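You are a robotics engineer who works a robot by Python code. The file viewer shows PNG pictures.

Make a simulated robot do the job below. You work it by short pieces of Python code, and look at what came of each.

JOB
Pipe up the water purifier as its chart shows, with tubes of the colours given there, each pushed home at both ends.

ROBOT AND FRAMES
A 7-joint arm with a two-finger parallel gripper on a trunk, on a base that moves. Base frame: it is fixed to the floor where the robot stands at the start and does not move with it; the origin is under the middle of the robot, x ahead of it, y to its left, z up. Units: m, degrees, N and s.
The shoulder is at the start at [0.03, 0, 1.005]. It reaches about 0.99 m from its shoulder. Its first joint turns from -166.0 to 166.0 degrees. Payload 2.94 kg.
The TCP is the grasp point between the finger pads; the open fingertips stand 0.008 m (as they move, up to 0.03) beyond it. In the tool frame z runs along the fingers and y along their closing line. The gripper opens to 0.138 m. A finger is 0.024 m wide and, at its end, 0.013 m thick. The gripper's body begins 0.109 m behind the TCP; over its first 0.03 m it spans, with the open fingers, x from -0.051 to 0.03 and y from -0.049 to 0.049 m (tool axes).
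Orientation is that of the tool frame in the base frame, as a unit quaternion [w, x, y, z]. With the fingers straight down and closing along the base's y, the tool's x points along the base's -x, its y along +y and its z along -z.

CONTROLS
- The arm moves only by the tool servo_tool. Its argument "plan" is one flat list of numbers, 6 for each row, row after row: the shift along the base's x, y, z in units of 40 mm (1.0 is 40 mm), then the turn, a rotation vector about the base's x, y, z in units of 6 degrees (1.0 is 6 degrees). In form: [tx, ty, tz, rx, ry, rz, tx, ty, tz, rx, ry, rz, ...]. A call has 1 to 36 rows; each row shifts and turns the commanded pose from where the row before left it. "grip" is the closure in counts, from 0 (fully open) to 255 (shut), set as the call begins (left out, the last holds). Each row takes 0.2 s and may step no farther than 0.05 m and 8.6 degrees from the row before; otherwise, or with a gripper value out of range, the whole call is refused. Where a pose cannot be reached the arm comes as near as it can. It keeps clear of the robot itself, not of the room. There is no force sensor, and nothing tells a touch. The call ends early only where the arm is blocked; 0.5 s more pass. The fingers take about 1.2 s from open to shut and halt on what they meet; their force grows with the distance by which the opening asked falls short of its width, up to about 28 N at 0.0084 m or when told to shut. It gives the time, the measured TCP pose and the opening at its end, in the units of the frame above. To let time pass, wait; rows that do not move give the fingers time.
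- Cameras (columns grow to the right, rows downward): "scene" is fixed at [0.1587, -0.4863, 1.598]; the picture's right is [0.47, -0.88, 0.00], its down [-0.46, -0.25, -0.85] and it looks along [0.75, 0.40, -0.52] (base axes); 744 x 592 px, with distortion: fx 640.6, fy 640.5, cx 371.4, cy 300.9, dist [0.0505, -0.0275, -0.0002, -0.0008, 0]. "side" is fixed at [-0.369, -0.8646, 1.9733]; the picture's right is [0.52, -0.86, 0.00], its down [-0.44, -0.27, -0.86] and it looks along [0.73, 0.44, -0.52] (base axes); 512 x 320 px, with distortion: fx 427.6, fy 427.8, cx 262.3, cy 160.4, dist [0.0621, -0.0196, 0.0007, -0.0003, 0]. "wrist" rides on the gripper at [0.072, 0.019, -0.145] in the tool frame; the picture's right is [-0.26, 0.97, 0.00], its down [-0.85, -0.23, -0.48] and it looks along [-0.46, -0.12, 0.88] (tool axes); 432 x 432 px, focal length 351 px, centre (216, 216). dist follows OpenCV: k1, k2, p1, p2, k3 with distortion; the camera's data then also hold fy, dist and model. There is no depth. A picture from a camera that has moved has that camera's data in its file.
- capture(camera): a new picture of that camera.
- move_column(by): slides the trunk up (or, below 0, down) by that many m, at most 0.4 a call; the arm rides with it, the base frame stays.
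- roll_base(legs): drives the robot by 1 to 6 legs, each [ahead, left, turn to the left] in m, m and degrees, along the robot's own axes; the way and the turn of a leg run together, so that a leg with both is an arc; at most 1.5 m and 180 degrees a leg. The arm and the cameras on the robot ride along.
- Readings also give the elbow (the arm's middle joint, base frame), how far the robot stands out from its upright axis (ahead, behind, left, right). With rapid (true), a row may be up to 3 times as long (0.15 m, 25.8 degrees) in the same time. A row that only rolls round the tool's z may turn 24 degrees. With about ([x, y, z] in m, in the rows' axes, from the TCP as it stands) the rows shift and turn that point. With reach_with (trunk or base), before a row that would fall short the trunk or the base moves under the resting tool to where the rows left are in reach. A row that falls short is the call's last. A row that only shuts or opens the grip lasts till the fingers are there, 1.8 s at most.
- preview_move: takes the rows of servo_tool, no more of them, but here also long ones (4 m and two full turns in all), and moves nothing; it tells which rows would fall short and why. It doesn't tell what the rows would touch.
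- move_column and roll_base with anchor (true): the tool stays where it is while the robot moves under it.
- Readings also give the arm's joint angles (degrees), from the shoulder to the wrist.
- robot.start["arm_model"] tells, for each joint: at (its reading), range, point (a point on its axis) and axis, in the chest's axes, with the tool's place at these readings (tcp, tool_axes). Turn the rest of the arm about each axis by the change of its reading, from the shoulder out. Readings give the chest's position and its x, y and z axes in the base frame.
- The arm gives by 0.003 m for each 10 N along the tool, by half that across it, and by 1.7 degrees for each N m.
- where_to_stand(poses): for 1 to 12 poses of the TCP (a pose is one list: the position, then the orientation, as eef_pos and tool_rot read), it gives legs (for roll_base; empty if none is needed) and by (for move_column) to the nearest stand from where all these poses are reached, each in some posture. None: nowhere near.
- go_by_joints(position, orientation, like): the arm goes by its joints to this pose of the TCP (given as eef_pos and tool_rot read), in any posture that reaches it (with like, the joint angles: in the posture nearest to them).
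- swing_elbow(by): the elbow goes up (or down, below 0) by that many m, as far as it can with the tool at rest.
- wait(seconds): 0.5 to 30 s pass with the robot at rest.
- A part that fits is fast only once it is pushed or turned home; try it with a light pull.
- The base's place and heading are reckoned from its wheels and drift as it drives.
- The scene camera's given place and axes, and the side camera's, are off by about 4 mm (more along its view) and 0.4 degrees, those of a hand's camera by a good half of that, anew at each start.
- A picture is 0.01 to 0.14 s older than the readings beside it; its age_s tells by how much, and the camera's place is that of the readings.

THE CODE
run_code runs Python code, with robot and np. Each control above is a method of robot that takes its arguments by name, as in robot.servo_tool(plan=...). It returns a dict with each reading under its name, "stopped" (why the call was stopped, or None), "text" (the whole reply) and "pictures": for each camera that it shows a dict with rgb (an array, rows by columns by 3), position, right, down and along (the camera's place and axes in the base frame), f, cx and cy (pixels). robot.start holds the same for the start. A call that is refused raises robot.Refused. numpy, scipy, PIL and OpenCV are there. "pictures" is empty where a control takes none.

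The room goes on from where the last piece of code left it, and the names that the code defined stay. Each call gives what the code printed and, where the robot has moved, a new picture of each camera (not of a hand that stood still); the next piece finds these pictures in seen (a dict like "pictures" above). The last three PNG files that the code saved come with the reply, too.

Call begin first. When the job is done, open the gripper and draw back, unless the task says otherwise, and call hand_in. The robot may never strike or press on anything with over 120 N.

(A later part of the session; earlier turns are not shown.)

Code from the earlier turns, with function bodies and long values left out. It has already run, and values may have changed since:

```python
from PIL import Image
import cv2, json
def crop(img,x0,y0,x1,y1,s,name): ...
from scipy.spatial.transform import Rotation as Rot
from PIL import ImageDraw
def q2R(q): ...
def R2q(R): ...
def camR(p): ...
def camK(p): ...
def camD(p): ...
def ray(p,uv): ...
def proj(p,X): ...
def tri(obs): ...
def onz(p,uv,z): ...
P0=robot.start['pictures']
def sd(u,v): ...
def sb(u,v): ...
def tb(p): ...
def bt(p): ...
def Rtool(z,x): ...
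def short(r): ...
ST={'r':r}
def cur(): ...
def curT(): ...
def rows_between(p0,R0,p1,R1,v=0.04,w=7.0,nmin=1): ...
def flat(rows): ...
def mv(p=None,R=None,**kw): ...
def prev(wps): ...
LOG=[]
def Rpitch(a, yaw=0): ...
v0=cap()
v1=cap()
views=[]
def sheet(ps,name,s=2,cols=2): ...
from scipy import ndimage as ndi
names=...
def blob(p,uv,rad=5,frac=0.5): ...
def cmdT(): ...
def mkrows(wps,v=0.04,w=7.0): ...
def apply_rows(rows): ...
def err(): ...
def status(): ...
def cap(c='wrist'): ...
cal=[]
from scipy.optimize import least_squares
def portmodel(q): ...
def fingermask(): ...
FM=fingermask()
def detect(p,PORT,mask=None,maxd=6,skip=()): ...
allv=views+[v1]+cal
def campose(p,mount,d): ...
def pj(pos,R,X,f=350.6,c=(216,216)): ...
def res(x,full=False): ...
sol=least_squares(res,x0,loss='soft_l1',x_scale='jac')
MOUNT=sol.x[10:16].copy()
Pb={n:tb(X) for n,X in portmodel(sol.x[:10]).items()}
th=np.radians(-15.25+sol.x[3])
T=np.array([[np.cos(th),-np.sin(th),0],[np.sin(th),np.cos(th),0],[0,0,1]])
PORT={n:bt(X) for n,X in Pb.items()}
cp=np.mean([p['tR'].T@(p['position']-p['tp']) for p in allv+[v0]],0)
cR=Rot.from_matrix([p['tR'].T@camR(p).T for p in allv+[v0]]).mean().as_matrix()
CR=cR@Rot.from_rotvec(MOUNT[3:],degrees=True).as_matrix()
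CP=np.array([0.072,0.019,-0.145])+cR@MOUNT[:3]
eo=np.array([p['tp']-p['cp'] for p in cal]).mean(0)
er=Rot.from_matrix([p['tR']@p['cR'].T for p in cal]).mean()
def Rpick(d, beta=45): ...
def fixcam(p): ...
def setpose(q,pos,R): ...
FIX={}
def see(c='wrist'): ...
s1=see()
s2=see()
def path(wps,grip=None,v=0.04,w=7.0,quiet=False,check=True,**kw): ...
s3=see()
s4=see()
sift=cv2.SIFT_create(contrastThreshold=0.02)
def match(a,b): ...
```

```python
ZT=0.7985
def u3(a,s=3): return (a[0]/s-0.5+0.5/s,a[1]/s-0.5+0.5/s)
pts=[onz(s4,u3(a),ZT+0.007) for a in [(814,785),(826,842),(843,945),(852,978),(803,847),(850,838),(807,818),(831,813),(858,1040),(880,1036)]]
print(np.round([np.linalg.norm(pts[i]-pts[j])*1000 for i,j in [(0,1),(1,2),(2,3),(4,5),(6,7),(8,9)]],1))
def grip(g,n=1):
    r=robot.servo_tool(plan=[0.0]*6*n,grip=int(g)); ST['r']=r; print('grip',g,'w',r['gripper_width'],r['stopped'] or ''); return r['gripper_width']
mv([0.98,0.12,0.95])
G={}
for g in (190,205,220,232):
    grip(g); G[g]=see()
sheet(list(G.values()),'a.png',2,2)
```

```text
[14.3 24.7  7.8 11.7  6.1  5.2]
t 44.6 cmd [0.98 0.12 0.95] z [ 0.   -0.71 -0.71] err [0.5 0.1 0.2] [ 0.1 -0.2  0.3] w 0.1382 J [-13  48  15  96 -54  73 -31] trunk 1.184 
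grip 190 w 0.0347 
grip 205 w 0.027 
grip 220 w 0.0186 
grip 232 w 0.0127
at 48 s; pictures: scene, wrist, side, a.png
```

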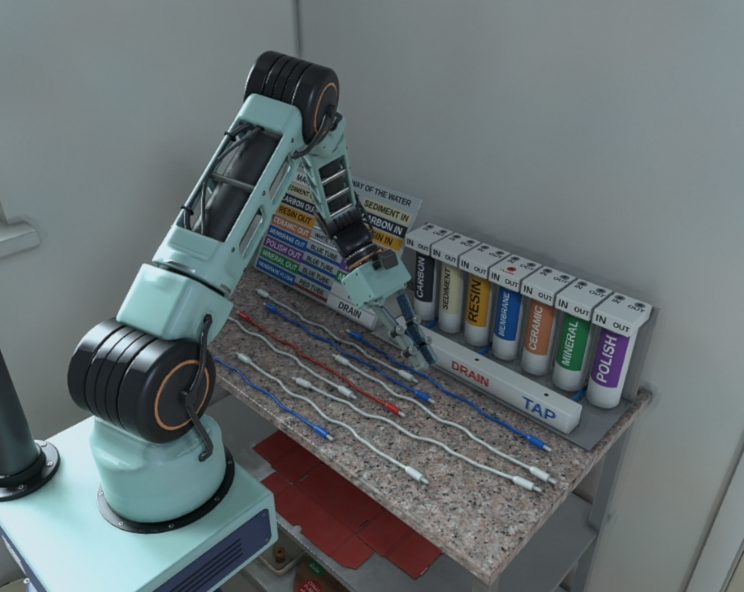

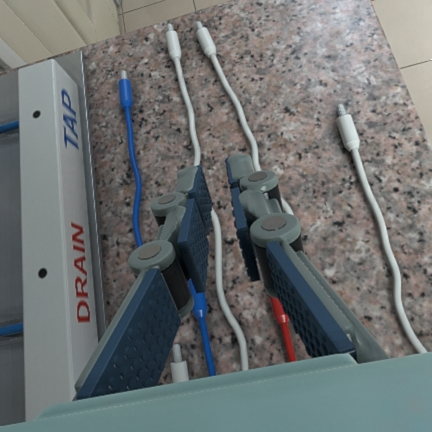

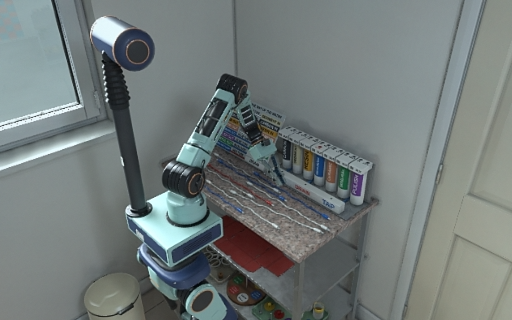

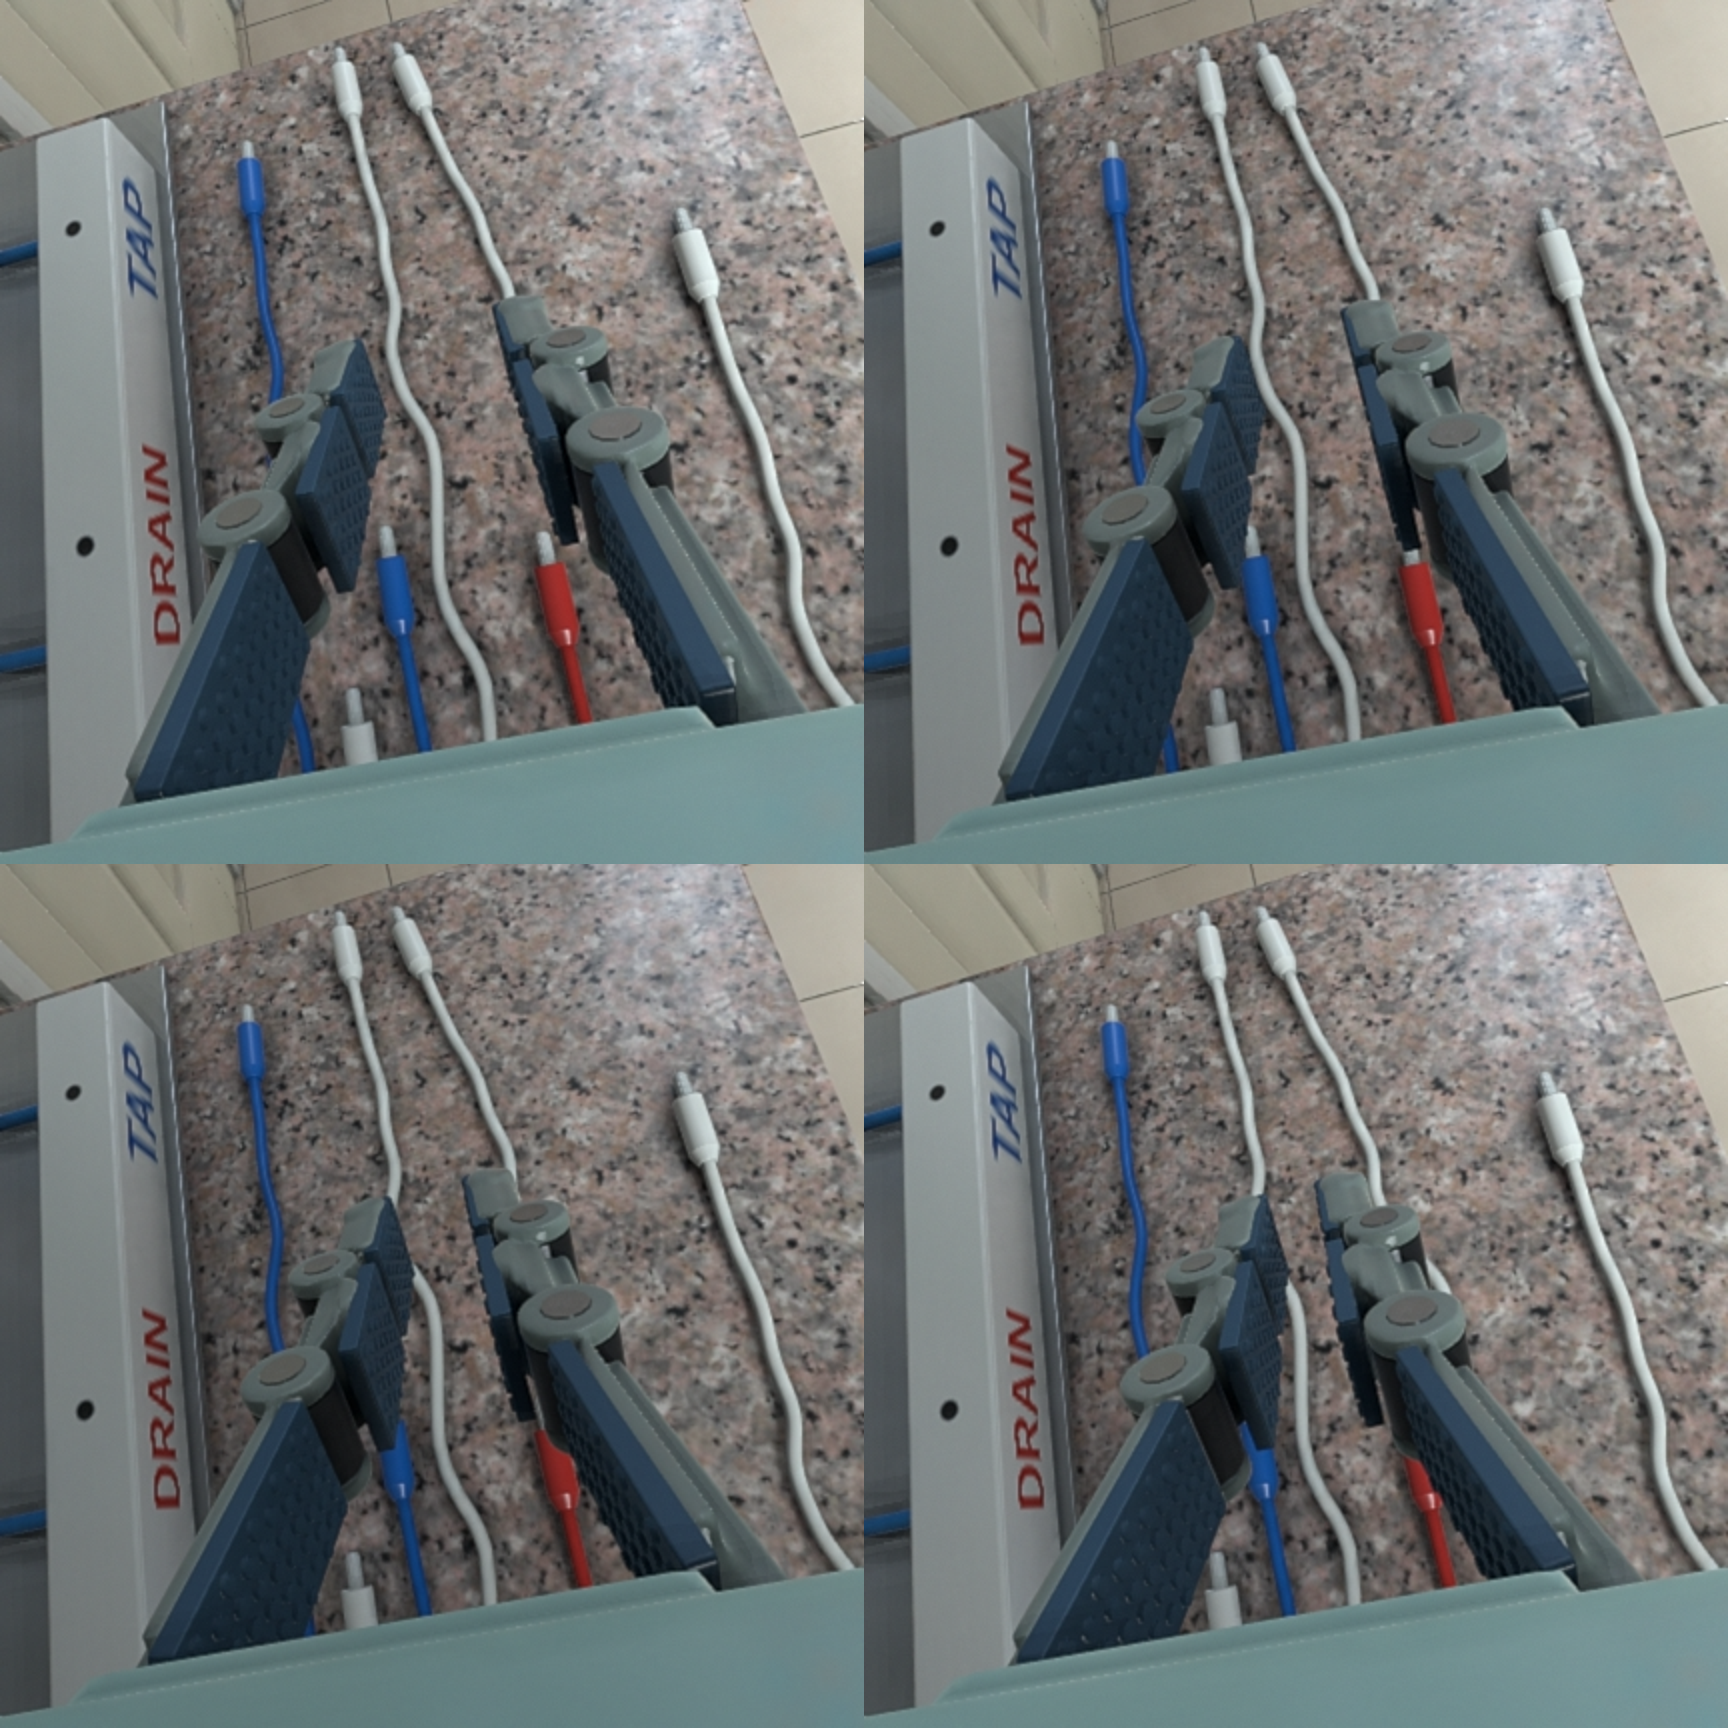

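```python
WT=dict(position=CP,right=CR[:,0],down=CR[:,1],along=CR[:,2],f=350.6,cx=215.5,cy=215.5)
def onplane(p,uv,ax,val):
    o,d=ray(p,uv); return o+d*(val-o[ax])/d[ax]
def zoom(p,box,s,name=None,marks=None,grid=10):
    x0,y0,x1,y1=[int(a) for a in box]
    im=Image.fromarray(p['rgb']).crop((x0,y0,x1,y1)).resize(((x1-x0)*s,(y1-y0)*s),Image.BICUBIC)
    d=ImageDraw.Draw(im)
    if grid:
        for x in range((x0//grid+1)*grid,x1,grid):
            X=(x-x0+0.5)*s; d.line([X,0,X,6],fill=(255,255,0)); d.text((X-8,7),str(x),fill=(255,255,0))
        for y in range((y0//grid+1)*grid,y1,grid):
            Y=(y-y0+0.5)*s; d.line([0,Y,6,Y],fill=(255,255,0)); d.text((8,Y-5),str(y),fill=(255,255,0))
    for m in marks or []:
        P=(np.atleast_2d(m[0])-[x0,y0]+0.5)*s
        if len(P)==1:
            X,Y=P[0]; d.line([X-5,Y,X+5,Y],fill=m[1]); d.line([X,Y-5,X,Y+5],fill=m[1])
            if len(m)>2: d.text((X+4,Y+4),m[2],fill=m[1])
        else: d.line([tuple(a) for a in P],fill=m[1])
    if name: im.save(name)
    return im
def side(ims,name):
    o=Image.new('RGB',(sum(i.size[0] for i in ims),max(i.size[1] for i in ims))); x=0
    for i in ims: o.paste(i,(x,0)); x+=i.size[0]
    o.save(name)
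def padmarks(w,z1=0.03,z0=0.005):
    return [(proj(WT,[[0.012,s*w/2,z0],[0.012,s*w/2,z1],[-0.012,s*w/2,z1],[-0.012,s*w/2,z0],[0.012,s*w/2,z0]]),(255,0,0)) for s in (-1,1)]
side([zoom(G[g],(140,130,300,300),5,marks=padmarks(G[g]['w'])) for g in (190,232)],'a.png')
zoom(s4,(20,190,120,310),8,'b.png',marks=padmarks(0.1382,0.008,-0.017))
for uv,x in [((360,339),.012),((386,413),-.012),((495,305),.012)]: print(onplane(WT,u3(uv,2),0,x))
for uv,x in [((228,634),.012),((291,745),-.012),((1089,416),.012),((1097,560),-.012),((135,748),.012),((1200,490),.012)]: print(onplane(WT,u3(uv,3),0,x))
```

```text
[ 0.012  -0.0189  0.0284]
[-0.012  -0.0192  0.031 ]
[0.012  0.0175 0.0279]
[ 0.012  -0.0706  0.0066]
[-0.012  -0.0709  0.0088]
[0.012  0.0683 0.0074]
[-0.012   0.068   0.0074]
[ 0.012  -0.072  -0.0261]
[ 0.012   0.0696 -0.0253]
at 48 s; pictures: a.png, b.png
```

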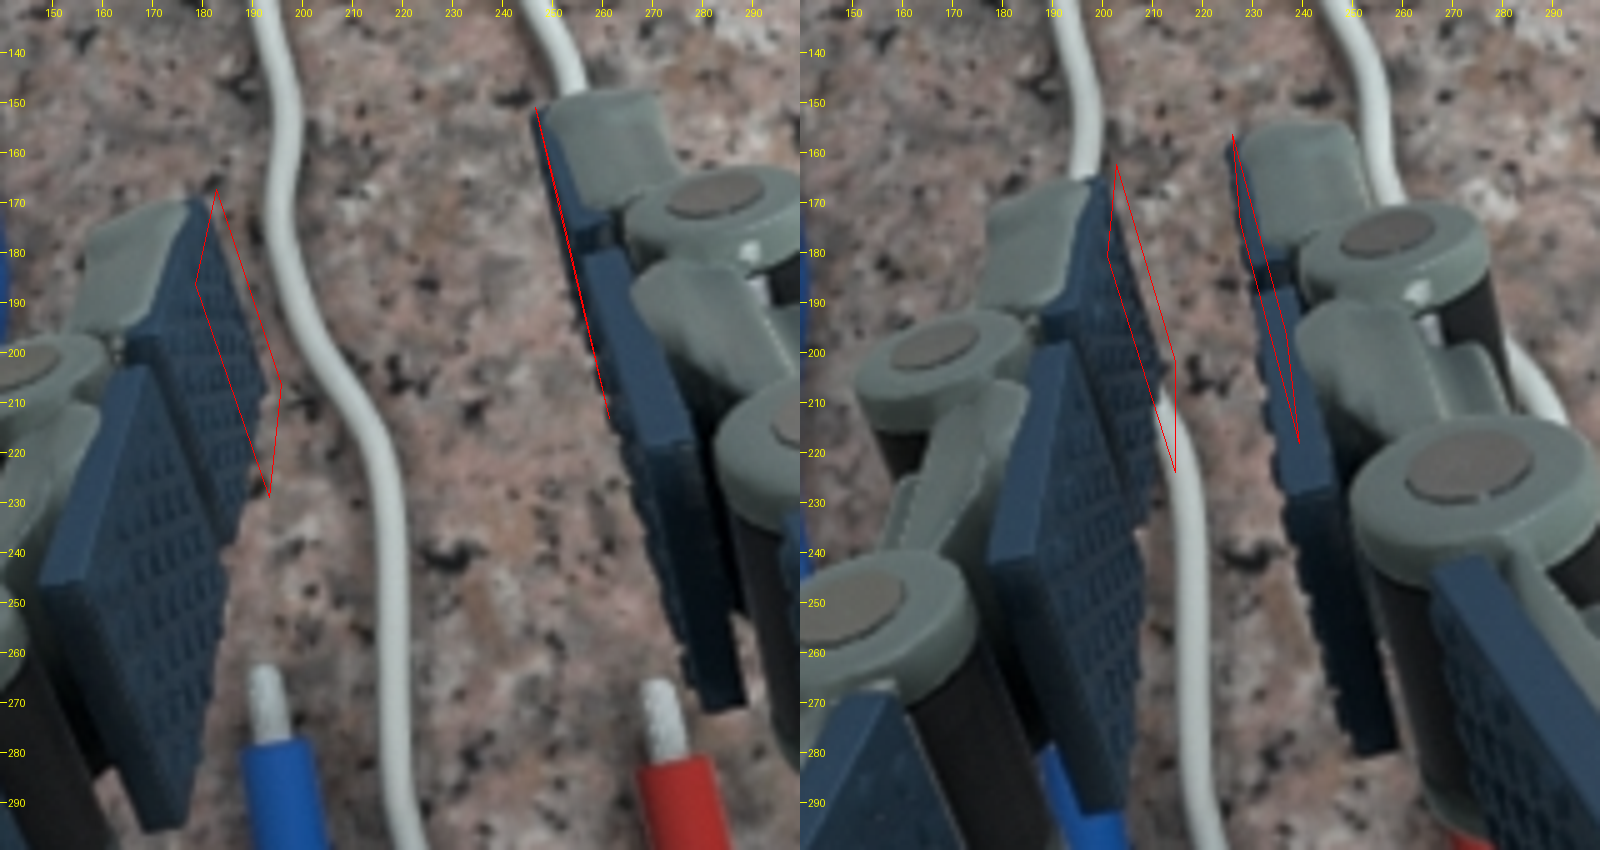

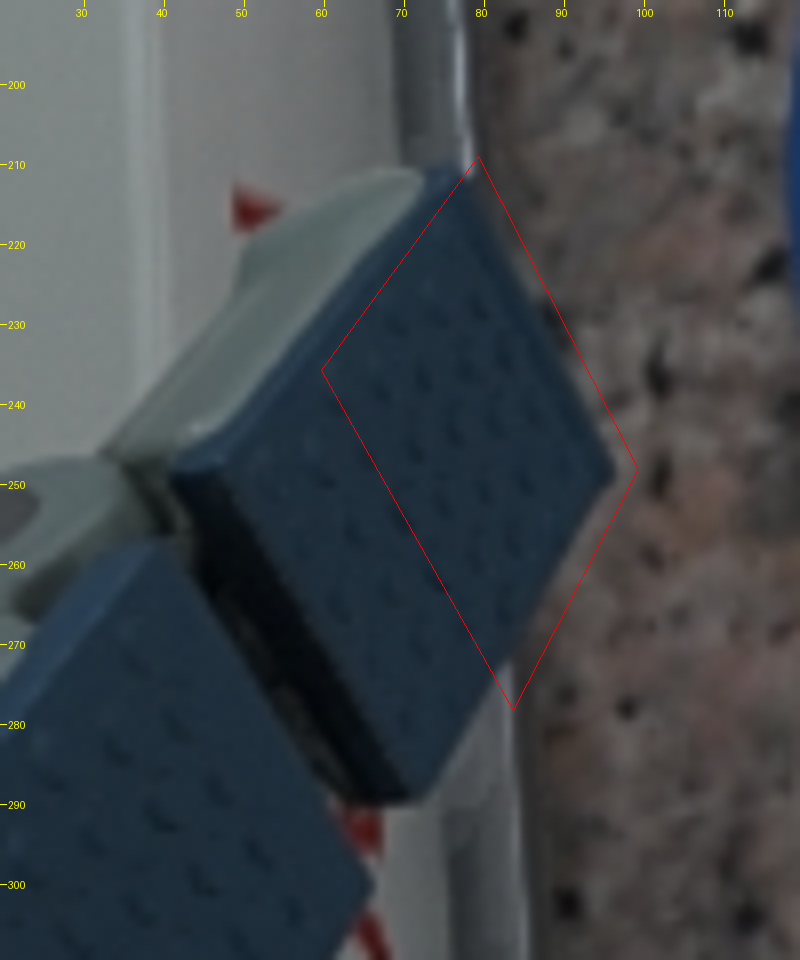

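```python
CP=CP+np.array([0,0.0005,0]); WT['position']=CP
MOUNT[:3]=cR.T@(CP-np.array([0.072,0.019,-0.145]))
calT=[fixcam(p) for p in cal]; vT=[fixcam(p) for p in views]
S0=dict(P0['scene']); S0['cam']='scene'; S0T=fixcam(S0)
man={'C_in':(200,106),'C_out':(253,127),'S_in':(307,147),'S_out':(363,168),'R_in':(420,189),'R_out':(480,212),'M_in':(541,235),'M_out':(605,259),'Ce_in':(671,284),'Ce_out':(739,309),'Mi_in':(811,335),'Mi_out':(884,362),'P_in':(961,390),'P_out':(1040,420),'FL':(524,276),'MAINS':(148,517),'DRAIN':(388,638),'TAP':(665,778)}
X=[];U=[]
for n,uv in man.items():
    b=blob(S0,sb(*uv),2 if n[0] in 'CSR' and n[:2]!='Ce' else 3); X.append(PORT[n]); U.append(b)
# plug tips on the table seen in both
tips=[(s1,u3((272,349),2),(551,450)),(s1,u3((762,463),2),(428,482))]
X=np.array(X);U=np.array(U)
def resS(x,pic,X,U,sig=0.2):
    q=dict(pic); q['position']=pic['position']+x[:3]; R=Rot.from_rotvec(x[3:],degrees=True).as_matrix()@camR(pic).T; q['right'],q['down'],q['along']=R.T
    return np.r_[((proj(q,X)-U)/sig).ravel(),x[:3]/0.008,x[3:]/0.6],q
so=least_squares(lambda x:resS(x,S0T,X,U)[0],np.zeros(6),loss='soft_l1',x_scale='jac'); rr,q=resS(so.x,S0T,X,U)
print(so.x,(rr[:-6]*0.2).round(2))
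FIX['scene']=(q['position'],camR(q).T); S0T=fixcam(S0)
side([zoom(calT[4],(200,100,432,380),3,grid=20),zoom(calT[0],(250,0,432,280),3,grid=20)],'a.png')
zoom(S0T,(340,140,480,350),5,'b.png',marks=[(proj(S0T,PORT[n]),(255,0,0)) for n in names])
```

```text
[ 0.0063  0.0056 -0.0048 -0.1563 -0.0745  0.6692] [ 0.03 -0.05  0.1  -0.01 -0.08  0.02 -0.15 -0.03  0.04  0.   -0.04 -0.02  0.04 -0.06  0.01 -0.06 -0.05  0.02  0.06  0.04 -0.1   0.01 -0.03  0.03
  0.01 -0.   -0.04 -0.03  0.29  0.07  0.01  0.16 -0.06 -0.04  0.04 -0.02]
at 48 s; pictures: a.png, b.png
```

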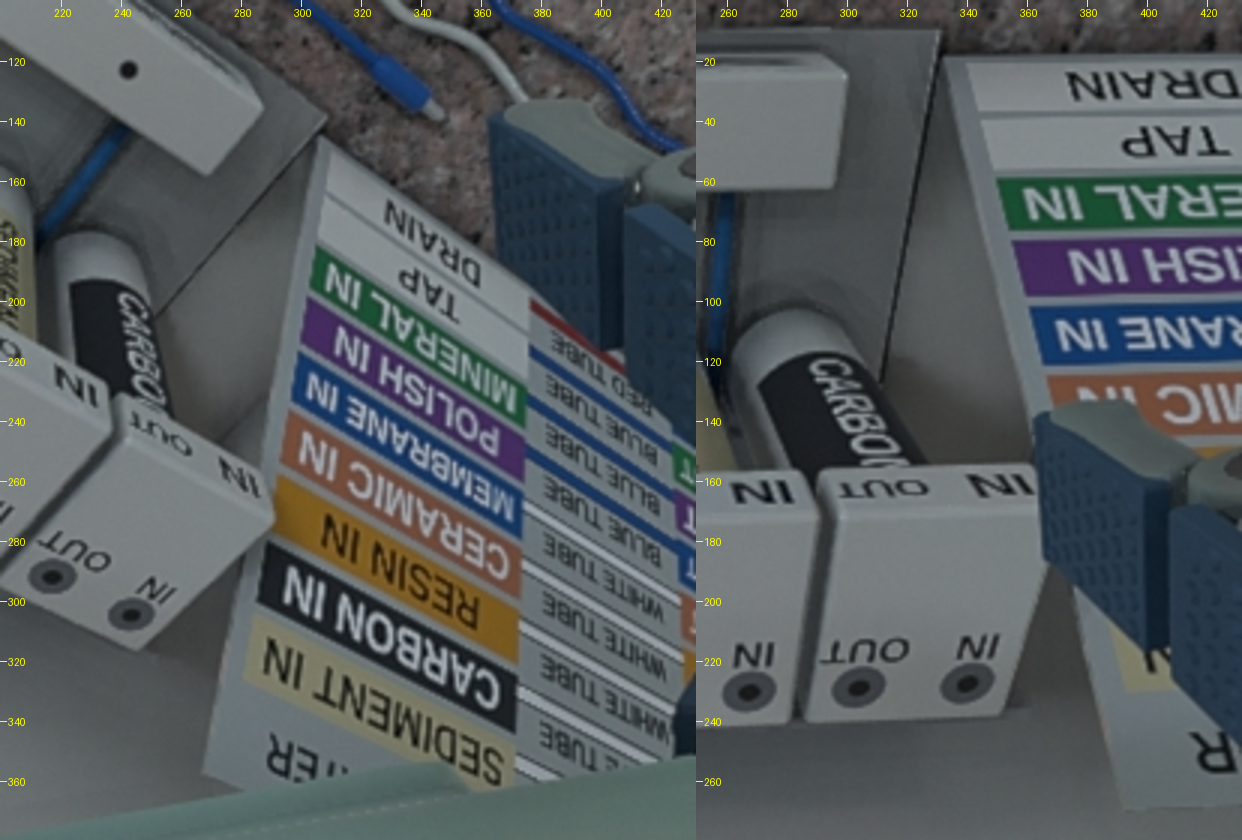

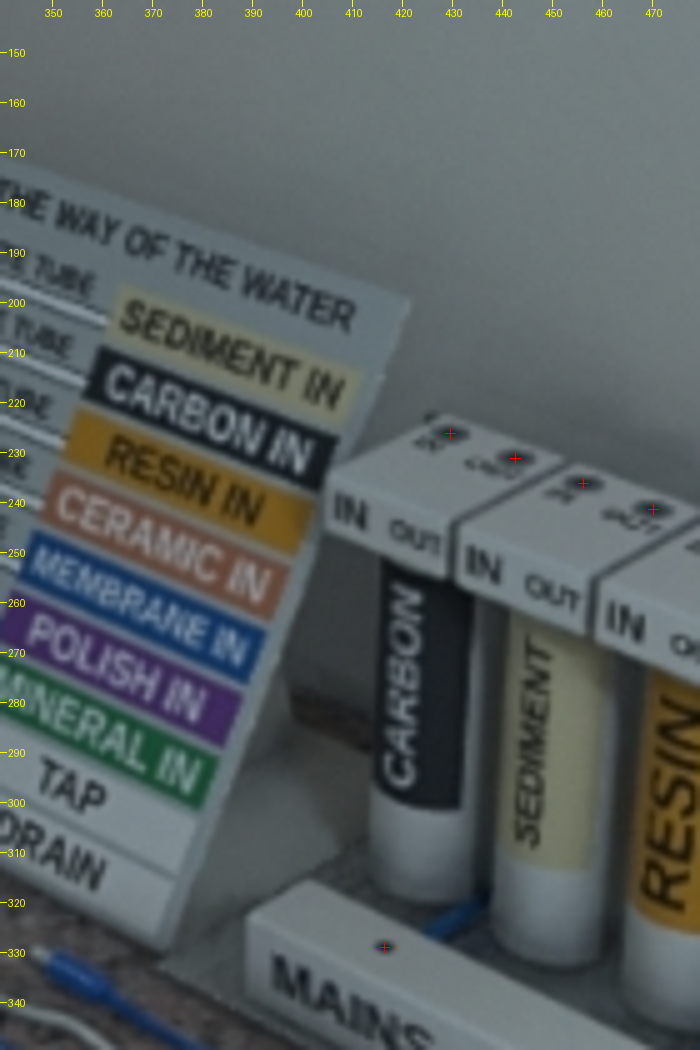

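```python
print('chart top',tri([(calT[4],(267,357)),(calT[0],(393,269)),(S0T,(421.5,199.5))]))
print('chart bot',tri([(calT[4],(306,146)),(calT[0],(333,18)),(S0T,(373,330))]))
print('head corner',onz(calT[4],(290,272),1.015),onz(calT[4],(245,316),1.015))
print('bar',onz(calT[4],(268,158),.85),onz(calT[4],(287,134),.85))
print('table',[onz(S0T,uv,ZT) for uv in [(488,580),(136,316),(651,391)]])
print('cart', onz(calT[1],(212,166),0.83))
def sc3(u,v): return (150+u/3-1/3,270+v/3-1/3)
TB={'B1':[(72,170),(549,508)],'W1':[(260,251),(834,639)],'W2':[(428,324),(1173,663)],'W4':[(155,92),(619,383)],'R':[(260,125),(765,437)],'W3':[(548,254),(1217,639)],'B2':[(341,101),(853,396)],'W5':[(317,59),(803,335)],'B3':[(590,181),(1202,540)]}
for n,e in TB.items():
    a,b=[onz(S0T,sc3(*uv),ZT+0.006) for uv in e]; print(n,a,b,np.linalg.norm(a-b).round(3))
def ortho(p,z,u0=0.78,u1=1.4,v0=-0.2,v1=0.82,res=0.001):
    us=np.arange(u1,u0,-res);vs=np.arange(v1,v0,-res); UU,VV=np.meshgrid(us,vs,indexing='ij')
    X=np.stack([UU,VV,np.full_like(UU,z)],-1).reshape(-1,3)
    Xc=(X-p['position'])@camR(p).T; xn=Xc[:,:2]/np.maximum(Xc[:,2:],1e-3); r2=(xn**2).sum(1,keepdims=True); D=camD(p)
    xn=xn*(1+D[0]*r2+D[1]*r2*r2); uv=xn*p['f']+[p['cx'],p['cy']]
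    im=cv2.remap(p['rgb'],uv[:,0].reshape(UU.shape).astype(np.float32),uv[:,1].reshape(UU.shape).astype(np.float32),cv2.INTER_CUBIC)
    im=Image.fromarray(im); d=ImageDraw.Draw(im)
    st=0.05 if res>0.0004 else 0.01
    for u in np.arange(np.ceil(u0/st)*st,u1,st): y=(u1-u)/res; d.line([0,y,8,y],fill=(255,255,0)); d.text((10,y-5),'%.2f'%u,fill=(255,255,0))
    for v in np.arange(np.ceil(v0/st)*st,v1,st): x=(v1-v)/res; d.line([x,0,x,8],fill=(255,255,0)); d.text((x-10,10),'%.2f'%v,fill=(255,255,0))
    return im
ortho(S0T,ZT+0.005,u1=1.2,res=0.0007).save('a.png')
```

```text
chart top (array([1.2781, 0.3654, 1.0628]), [array([0.9, 0.4]), array([-1.2,  0.7]), array([-0.1,  0.3])])
chart bot (array([1.1276, 0.3651, 0.805 ]), [array([ 0.2, -0.6]), array([-1.2,  1.6]), array([-0.7, -0.2])])
head corner [1.2056 0.3444 1.015 ] [1.2829 0.3458 1.015 ]
bar [1.1626 0.3132 0.85  ] [1.1232 0.3123 0.85  ]
table [array([ 0.7995, -0.1623,  0.7985]), array([0.8085, 0.796 , 0.7985]), array([ 1.3512, -0.1569,  0.7985])]
cart [1.2175 0.1058 0.83  ]
B1 [0.8392 0.69   0.8045] [0.8365 0.1856 0.8045] 0.504
W1 [0.8727 0.51   0.8045] [0.8731 0.0041 0.8045] 0.506
W2 [0.8993 0.3653 0.8045] [ 0.9835 -0.1351  0.8045] 0.507
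W4 [0.9426 0.7385 0.8045] [0.9429 0.2335 0.8045] 0.505
R [0.9697 0.6409 0.8045] [0.9681 0.1344 0.8045] 0.506
W3 [1.0061 0.3639 0.8045] [ 1.0142 -0.1434  0.8045] 0.507
B2 [1.0335 0.6237 0.8045] [1.0343 0.1193 0.8045] 0.504
W5 [1.0604 0.6879 0.8045] [1.059  0.1802 0.8045] 0.508
B3 [1.0886 0.4061 0.8045] [ 1.0737 -0.1005  0.8045] 0.507
at 48 s; pictures: a.png
```

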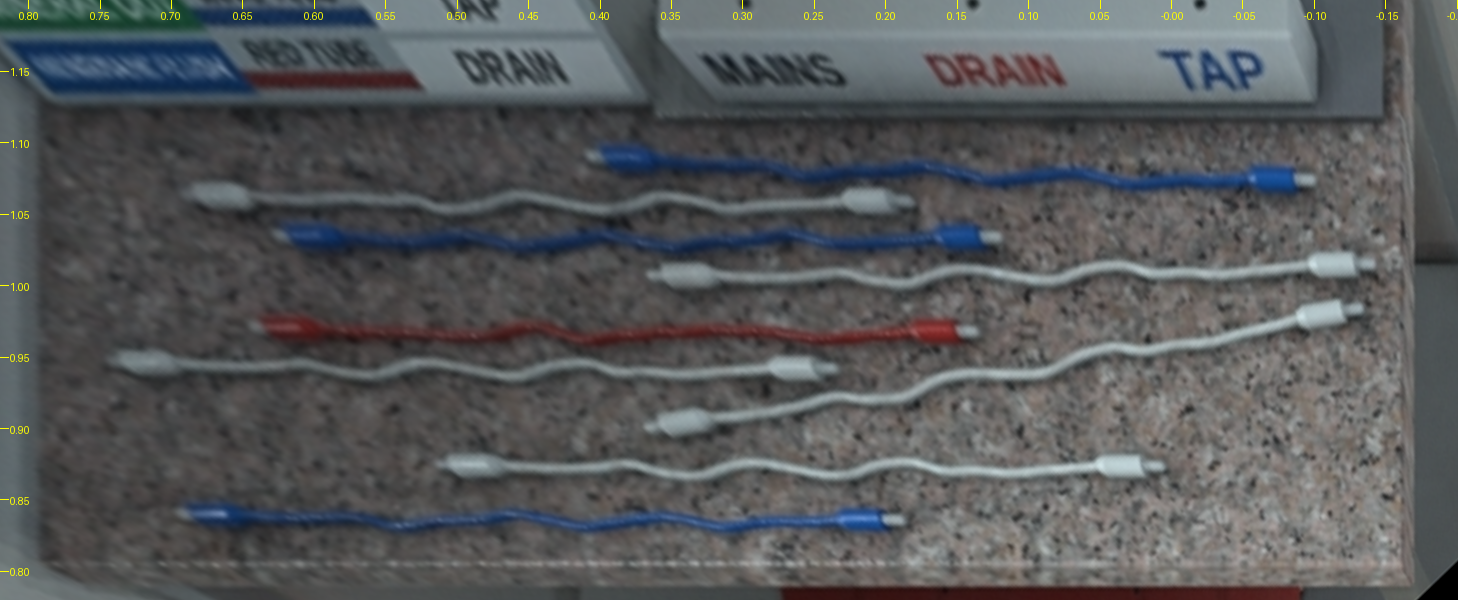

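```python
v0T,v1T=fixcam(v0),fixcam(v1)
def FMask(w):
    if w>0.1: return FM
    m=np.zeros((432,432),np.uint8)
    k=(w-0.0127)*950
    cv2.fillPoly(m,[np.array([(0,432),(40,400),(58,380),(112-k,250),(145-k,190),(172-k,160),(206-k,160),(218-k,215),(212-k,300),(175,385),(175,432)],np.int32)],1)
    cv2.fillPoly(m,[np.array([(220+k,148),(260+k,148),(285+k,175),(310+k,235),(410,350),(410,432),(305,365),(243+k,285)],np.int32)],1)
    cv2.fillPoly(m,[np.array([(0,415),(45,398),(350,345),(365,355),(432,345),(432,432),(0,432)])],1)
    return m
def feats(p):
    g=cv2.cvtColor(p['rgb'],cv2.COLOR_RGB2GRAY)
    k,d=sift.detectAndCompute(g,(1-FMask(p['w']))*255)
    if not k: return np.zeros((0,2)),np.zeros((0,128),np.float32),np.zeros((0,3))
    uv=np.array([a.pt for a in k])-0.25
    X=bp(p['position'],camR(p).T,uv,ZT)
    ok=(X[:,0]>0.805)&(X[:,0]<1.11)&(X[:,1]>-0.155)&(X[:,1]<0.78)&((X-p['position'])@p['along']>0)
    return uv[ok],d[ok],X[ok]
def bp(pos,R,uv,z):
    d=np.c_[(uv-215.5)/350.6,np.ones(len(uv))]@R.T; return pos+d*((z-pos[2])/d[:,2])[:,None]
def detectT(p,maxd=4,skip=()):
    out={}; mask=FMask(p['w']); g=ndi.gaussian_filter(p['rgb'].astype(float).max(2),1.2)
    for n,X in PORT.items():
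        if n in skip or (X-p['position'])@p['along']<0.05: continue
        uv=proj(p,X); dist=np.linalg.norm(X-p['position'])
        rad=int(np.clip(round(351*0.0065/dist*0.75),4,8))
        if not(rad+2<uv[0]<429-rad and rad+2<uv[1]<429-rad) or mask[int(uv[1]),int(uv[0])]: continue
        x0,y0=max(0,int(uv[0])-maxd),max(0,int(uv[1])-maxd); w=g[y0:y0+2*maxd+1,x0:x0+2*maxd+1]
        iy,ix=np.unravel_index(w.argmin(),w.shape)
        b=blob(p,(x0+ix,y0+iy),rad)
        if b is not None and np.linalg.norm(b-uv)<maxd+1: out[n]=b
    return out
mv_=[s1,s2,s3,s4,G[190],calT[1],calT[3],calT[4],calT[5],v0T,v1T]
F=[feats(p) for p in mv_]; Dp=[detectT(p) for p in mv_]
for dd in Dp[:5]:
    for n in list(dd):
        if n not in('MAINS','DRAIN','TAP'): del dd[n]
M=[]; rng=np.random.default_rng(0)
for i in range(len(F)):
    for j in range(i):
        if len(F[i][0])<5 or len(F[j][0])<5: continue
        ms=[(m.queryIdx,m.trainIdx) for m,n in cv2.BFMatcher().knnMatch(F[i][1],F[j][1],k=2) if m.distance<0.75*n.distance]
        if not ms: continue
        ms=np.array(ms); dX=F[i][2][ms[:,0]]-F[j][2][ms[:,1]]; ms=ms[np.linalg.norm(dX,axis=1)<0.006]
        if len(ms)>8:
            ms=ms[rng.permutation(len(ms))[:80]]; M.append((i,j,F[i][0][ms[:,0]],F[j][0][ms[:,1]]))
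print([(i,j,len(a)) for i,j,a,b in M]); print([len(d) for d in Dp])
def dpose(p,d): return p['position']+d[:3],Rot.from_rotvec(d[3:6],degrees=True).as_matrix()@camR(p).T
def resM(x):
    ps=[dpose(p,x[1+6*i:7+6*i]) for i,p in enumerate(mv_)]; o=[]
    for i,j,a,b in M: o.append(((bp(*ps[i],a,x[0])-bp(*ps[j],b,x[0]))[:,:2]/0.0003).ravel())
    for i,dd in enumerate(Dp):
        for n,uv in dd.items(): o.append((pj(*ps[i],PORT[n],c=(215.5,215.5))-uv)/0.1)
        o.append(x[1+6*i:4+6*i]/0.0007); o.append(x[4+6*i:7+6*i]/0.12)
    return np.concatenate(o)
sm=least_squares(resM,np.r_[ZT,np.zeros(6*len(mv_))],loss='soft_l1',x_scale='jac')
print(sm.x[0],np.median(np.abs(sm.fun))); print((sm.x[1:].reshape(-1,6)*[1000,1000,1000,1,1,1]).round(2))
```

```text
[(1, 0, 80), (2, 1, 80), (3, 0, 80), (3, 1, 80), (3, 2, 49), (4, 0, 80), (4, 1, 80), (4, 2, 20), (4, 3, 80), (5, 0, 80), (5, 1, 80), (5, 2, 60), (5, 3, 80), (5, 4, 80), (6, 0, 80), (6, 1, 80), (6, 3, 80), (6, 4, 80), (6, 5, 80), (7, 1, 80), (7, 2, 80), (7, 3, 33), (7, 5, 80), (8, 0, 80), (8, 1, 80), (8, 3, 80), (8, 4, 80), (8, 5, 80), (8, 6, 80), (8, 7, 19), (9, 0, 80), (9, 1, 80), (9, 2, 54), (9, 3, 80), (9, 4, 80), (9, 5, 62), (9, 6, 57), (9, 7, 45), (9, 8, 80), (10, 0, 80), (10, 1, 80), (10, 2, 26), (10, 3, 80), (10, 4, 80), (10, 5, 80), (10, 6, 80), (10, 7, 80), (10, 8, 80), (10, 9, 80)]
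[0, 2, 1, 1, 2, 14, 7, 9, 10, 17, 15]
0.7997858009016268 0.43454702153436436
[[ 0.37 -0.03 -0.27 -0.   -0.02  0.02]
 [ 0.08  0.27  0.28 -0.12 -0.02  0.08]
 [ 0.73 -0.95  0.3  -0.03  0.03 -0.01]
 [-0.35 -1.18  0.45 -0.04 -0.06  0.02]
 [ 0.05 -0.23  0.79 -0.03 -0.02 -0.05]
 [-0.06 -0.34  0.25  0.   -0.04 -0.1 ]
 [ 0.42 -0.28  0.   -0.05 -0.02  0.04]
 [-0.22  0.15  0.27 -0.08 -0.03 -0.01]
 [-0.55 -0.2   0.35  0.03  0.02  0.05]
 [ 1.09  0.1  -0.52 -0.09  0.11 -0.01]
 [ 0.85  0.25 -0.65  0.01  0.07  0.01]]
at 48 s; pictures: none, as the robot has not moved
```

```python
ZT=0.7998
MAPX=[];MAPD=[]
for i,p in enumerate(mv_):
    setpose(p,*dpose(p,sm.x[1+6*i:7+6*i]))
    if i<9:
        uv,d,X=feats(p); MAPX.append(X); MAPD.append(d)
MAPX=np.vstack(MAPX);MAPD=np.vstack(MAPD); print(len(MAPX))
from scipy.spatial import cKDTree
TREE=cKDTree(MAPX[:,:2])
USED=set()
def localize(p,ports=True,verbose=True,skip=()):
    uv,ds,X=feats(p); A=[];B=[]
    for a,d,x in zip(uv,ds,X):
        idx=TREE.query_ball_point(x[:2],0.004)
        if not idx: continue
        dd=np.linalg.norm(MAPD[idx]-d,axis=1); k=dd.argmin()
        if dd[k]<220: A.append(a);B.append(MAPX[idx[k]])
    ng=len(A); sg=[0.6]*ng; dp=detectT(p,5,skip=set(skip)|USED) if ports else {}
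    for n,u in dp.items(): A.append(u);B.append(PORT[n]);sg.append(0.12)
    if len(A)<1:
        if verbose: print('no features')
        return p
    A=np.array(A);B=np.array(B);sg=np.array(sg)[:,None]; w=np.ones((len(A),1)); x=np.zeros(6)
    for loss in ('soft_l1','cauchy'):
        f=lambda x:np.r_[((pj(*dpose(p,x),B,c=(215.5,215.5))-A)/sg).ravel(),x[:3]/0.0008,x[3:]/0.12]
        x=least_squares(f,x,loss=loss,x_scale=[.001]*3+[.2]*3).x
    e=np.linalg.norm(pj(*dpose(p,x),B,c=(215.5,215.5))-A,axis=1)
    setpose(p,*dpose(p,x)); p['ports']={n:(u,e[ng+i]) for i,(n,u) in enumerate(dp.items())}
    p['off']=p['TP']-T.T@p['cp']; p['offR']=Rot.from_matrix(p['TR']@(T.T@p['cR']).T).as_rotvec(degrees=True)
    if verbose: print('loc: granite',ng,(e[:ng]<1).sum(),'ports',{n:round(float(v[1]),1) for n,v in p['ports'].items()},'corr',(x[:3]*1000).round(1),x[3:].round(2),'tool-cmd',(p['off']*1000).round(1),p['offR'].round(2))
    return p
def look(**k): return localize(see(),**k)
LS,LC,LT=0.0143,0.025,0.008; RS,RC=0.003,0.006
def outline(p,tip,d):
    tip=np.array(tip);d=np.array(d)/np.linalg.norm(d); out=[]
    v=tip-0.02*d-p['position']; n=np.cross(d,v); n/=np.linalg.norm(n); m=np.cross(n,d)
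    for s in(-1,1):
        out.append(proj(p,[tip+s*0.0015*n,tip-0.002*d+s*RS*n,tip-LS*d+s*RS*n,tip-LS*d+s*RC*n,tip-(LS+LC)*d+s*RC*n,tip-(LS+LC+LT)*d+s*0.0035*n]))
    a=np.linspace(0,2*np.pi,25)[:,None]
    out.append(proj(p,tip-LS*d+RC*(np.cos(a)*n+np.sin(a)*m)))
    return [(o,(255,0,255)) for o in out]+[(proj(p,tip),(0,255,0))]
def showplug(p,tip,d,s=6,half=60,extra=[],ol=True):
    c=proj(p,np.array(tip)-0.022*np.array(d)); return zoom(p,(c[0]-half,c[1]-half,c[0]+half,c[1]+half),s,marks=(outline(p,tip,d) if ol else [])+extra)
ZF=0.029
def gpoint(beta,h=0.005,clear=0.004):
    # plug tip and direction in the tool frame for a grasp with the pad's lowest corner h under the axis
    b=np.radians(beta); d=np.array([np.sin(b),0,np.cos(b)]); sg=1 if beta>0 else -1
    n=sg*np.array([-np.cos(b),0,np.sin(b)])
    cs=[np.array([x,0,ZF]) for x in(-0.012,0.012)]
    c1=max(cs,key=lambda c:c@n); tmax=max(c@d for c in cs)
    return n*(c1@n-h)+d*(tmax+clear+LS),d
def grasp_pose(tip,d,R,h=0.005,clear=0.004):
    dt=R.T@d; beta=np.degrees(np.arctan2(dt[0],dt[2])); g,dt=gpoint(beta,h,clear); return np.array(tip)-R@g,g,dt
grip(214)
tip=np.array([1.0061,0.3639,ZT+0.006]); d=np.array([0,1.,0]); R=Rpick(d,40); P,g,dt=grasp_pose(tip,d,R); print(P,g,dt)
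path([([0.95,0.15,1.0],Rpitch(0,90)),([0.95,0.2,1.0],Rpitch(0,0)),([0.95,0.25,1.0],Rpitch(0,-90)),(P+[0,0,0.06],R)])
a=look(); side([showplug(a,tip,d,7),showplug(a,tip,d,7,ol=False)],'a.png')
```

```text
14886
grip 214 w 0.0216 
[1.0061 0.3157 0.8286] [0.0135 0.     0.0516] [0.6428 0.     0.766 ]
t 57.2 cmd [1.0061 0.3157 0.8886] z [-0.    0.77 -0.64] err [ 1.4 -1.7 -1.3] [ 0.1 -0.2  0.5] w 0.0216 J [21 61 30 97 41 38 50] trunk 1.185 
loc: granite 398 361 ports {} corr [ 1.9 -1.5  0.6] [ 0.11  0.04 -0.  ] tool-cmd [ 3.8 -3.3 -0.9] [ 0.19 -0.16  0.48]
at 57 s; pictures: scene, wrist, side, a.png
```

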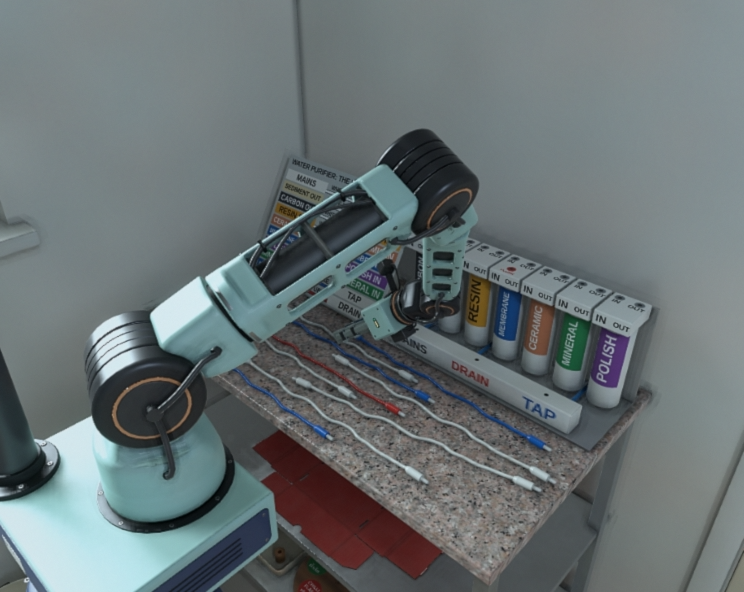

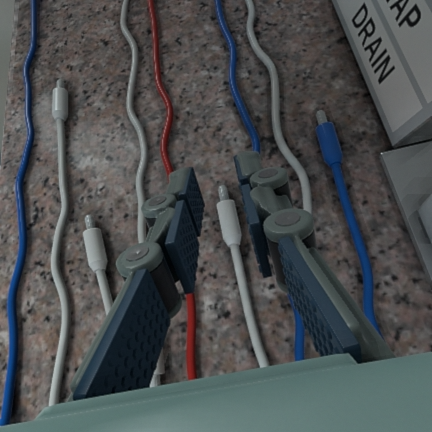

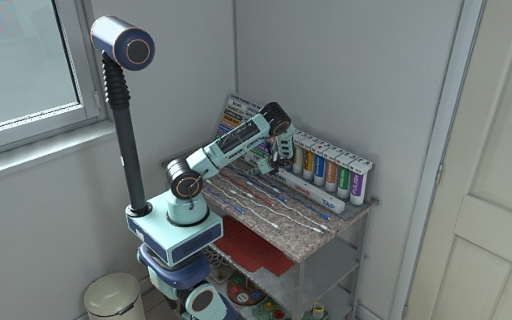

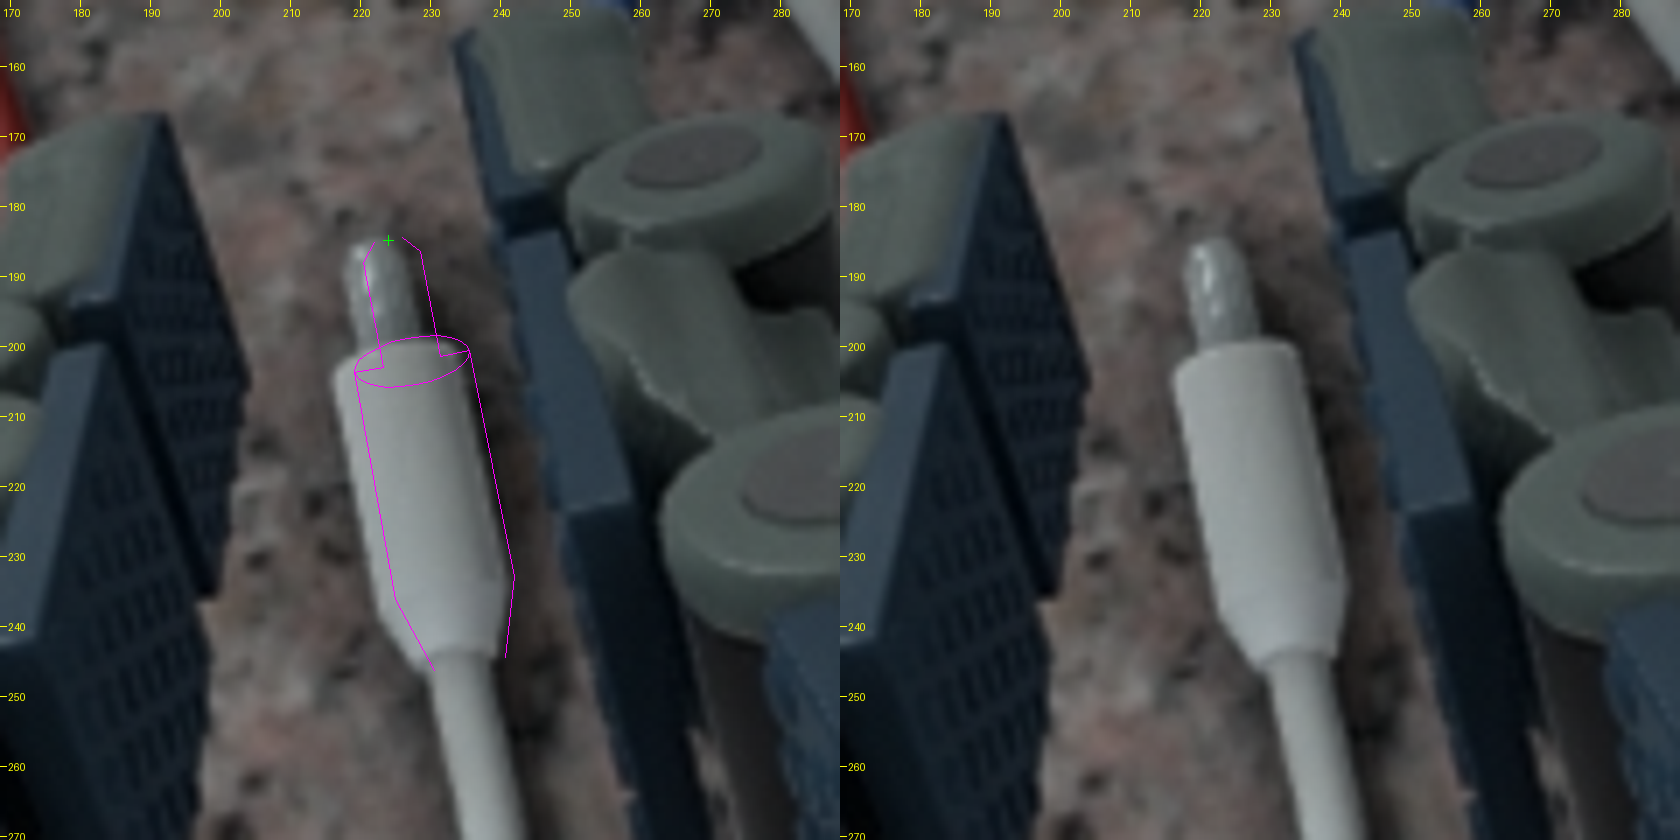

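```python
def prof_pts(p,tip,d,tmax=0.046):
    v=tip-0.02*d-p['position']; n=np.cross(d,v); n/=np.linalg.norm(n); m=np.cross(n,d)  # m points away from camera
    ca=(v@d)/np.linalg.norm(v); sa=np.sqrt(1-ca*ca)
    P=[];Q=[]
    hid=max(0,ca)/max(sa,.2)*np.sqrt(RC**2-RS**2)
    for s in(-1,1):
        for f in np.linspace(0,1,5):
            t=0.003+f*max(0.001,LS-0.004-hid); c=tip-t*d+s*RS*n; P.append(c);Q.append(c+0.001*s*n)
        for t in np.linspace(LS+0.0012,min(tmax,LS+LC-0.001),12):
            c=tip-t*d+s*RC*n; P.append(c);Q.append(c+0.001*s*n)
        if tmax>LS+LC+0.005:
            for t in (0.002,0.004,0.006):
                c=tip-(LS+LC+t)*d+s*(RC-t/LT*0.0023)*n; P.append(c);Q.append(c+0.001*s*n-0.0003*d)
    sg=-1 if ca>0 else 1
    for a in np.radians([-50,-35,-20,0,20,35,50]):
        e=np.sin(a)*n+sg*np.cos(a)*m; c=tip-LS*d+RC*e; P.append(c); Q.append(c+0.001*(d+np.tan(a)*abs(ca)*sa*n))
    for a in np.radians([-25,0,25]):
        e=np.sin(a)*n+sg*np.cos(a)*m; c=tip+0.0017*e; P.append(c); Q.append(c+0.001*d)
    return np.array(P),np.array(Q)
def edge_meas(p,uv,nn,rng):
    if 'flt' not in p: p['flt']=np.stack([ndi.spline_filter(p['rgb'][...,k].astype(float),3) for k in range(3)])
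    ts=np.arange(-rng-0.5,rng+0.51,0.125); tt=np.stack([-nn[:,1],nn[:,0]],1); pr=0
    for o in(-0.7,0,0.7):
        pts=uv[:,None]+ts[None,:,None]*nn[:,None]+o*tt[:,None]
        pr=pr+np.stack([ndi.map_coordinates(p['flt'][k],[pts[...,1],pts[...,0]],order=3,prefilter=False,mode='nearest') for k in range(3)],-1)/3
    g=np.linalg.norm(pr[:,8:]-pr[:,:-8],axis=2); t2=ts[4:-4]
    k=(g*np.exp(-0.5*(t2/(rng*1.0))**2)).argmax(1)
    for _ in range(6):
        ii=np.arange(len(k)); kp=np.minimum(k+1,len(t2)-1); km=np.maximum(k-1,0)
        k=np.where(g[ii,kp]>g[ii,k],kp,np.where(g[ii,km]>g[ii,k],km,k))
    st=g[np.arange(len(k)),k]; ok=(k>0)&(k<len(t2)-1)&(st>5)&(uv.min(1)>2)&(uv[:,0]<p['rgb'].shape[1]-3)&(uv[:,1]<p['rgb'].shape[0]-3)
    return uv+t2[k][:,None]*nn,ok*np.minimum(1,st/20)
def fitplug(ps,tip0,d0,prior=None,rngs=(4,3,2,1.5),tmax=0.046,verbose=True):
    d0=np.array(d0,float)/np.linalg.norm(d0); tip0=np.array(tip0,float)
    e1=np.cross(d0,[0.3,0.5,0.81]); e1/=np.linalg.norm(e1); e2=np.cross(d0,e1)
    def un(x):
        d=d0+x[3]*e1+x[4]*e2; d/=np.linalg.norm(d); return tip0+x[:3]+0.02*(d-d0),d
    x=np.zeros(5)
    for rg in rngs:
        ms=[]
        for p in ps:
            P,Q=prof_pts(p,*un(x),tmax); a=proj(p,P); nn=proj(p,Q)-a; nn/=np.linalg.norm(nn,axis=1)[:,None]
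            e,w=edge_meas(p,a,nn,rg if p.get('cam','wrist')=='wrist' else min(rg,1.5)); ms.append((e,nn,w))
        def f(x):
            t,d=un(x); o=[((proj(p,prof_pts(p,t,d,tmax)[0])-e)*nn).sum(1)*w/0.3 for p,(e,nn,w) in zip(ps,ms)]
            o.append(x/np.array([.02,.02,.02,.5,.5]))
            if prior: o.append(np.repeat(np.array(prior(t,d))/3,9))
            return np.concatenate(o)
        so=least_squares(f,x,loss='soft_l1' if rg>2 else 'cauchy',x_scale=[.001]*3+[.02]*2); x=so.x
    t,d=un(x); n=sum(len(m[0]) for m in ms); w=np.concatenate([m[2] for m in ms])
    if verbose: print('plug tip',t,'d',d.round(3),'inl %d/%d'%(((np.abs(so.fun[:n])<1.5)&(w>0)).sum(),n))
    return t,d
ontable=lambda t,d:[(t[2]-0.026*d[2]-ZT-RC)/0.0001,d[2]/0.01]
tip,d=fitplug([a],tip,d,ontable)
print('free');fitplug([a],tip,d)
def goto_true(P,R,ref,**k):
    # move so that the true tool pose (as seen by the localised picture ref) becomes P,R
    return mv(np.array(P)-ref['off'],Rot.from_rotvec(-ref['offR'],degrees=True).as_matrix()@R,**k)
d[2]=0; d/=np.linalg.norm(d); R=Rpick(d,40); P,g,dt=grasp_pose(tip,d,R)
goto_true(P+[0,0,0.02],R,a); b=look(); tip2,d2=fitplug([b],tip,d,ontable); fitplug([b],tip,d); fitplug([a,b],tip,d)
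side([showplug(a,tip,d,7),showplug(b,tip2,d2,7)],'a.png')
```

```text
plug tip [1.0043 0.3638 0.8057] d [-0.027  1.    -0.006] inl 28/50
free
plug tip [1.0058 0.3542 0.8237] d [-0.028  0.992 -0.121] inl 44/50
t 57.8 cmd [1.0019 0.3188 0.8494] z [-0.02  0.76 -0.65] err [ 2.9 -1.5 -0.7] [ 0.2 -0.   0.3] w 0.0216 J [20 66 29 94 40 37 47] trunk 1.185 
loc: granite 321 275 ports {} corr [ 1.5 -1.8 -0.4] [ 0.04  0.02 -0.09] tool-cmd [ 4.  -3.3 -1. ] [ 0.29 -0.01  0.13]
plug tip [1.0037 0.3638 0.8057] d [-0.009  1.    -0.005] inl 27/50
plug tip [1.0057 0.3541 0.8214] d [-0.029  0.994 -0.103] inl 44/50
plug tip [1.0056 0.3549 0.8199] d [-0.036  0.98  -0.198] inl 85/100
at 58 s; pictures: scene, wrist, side, a.png
```

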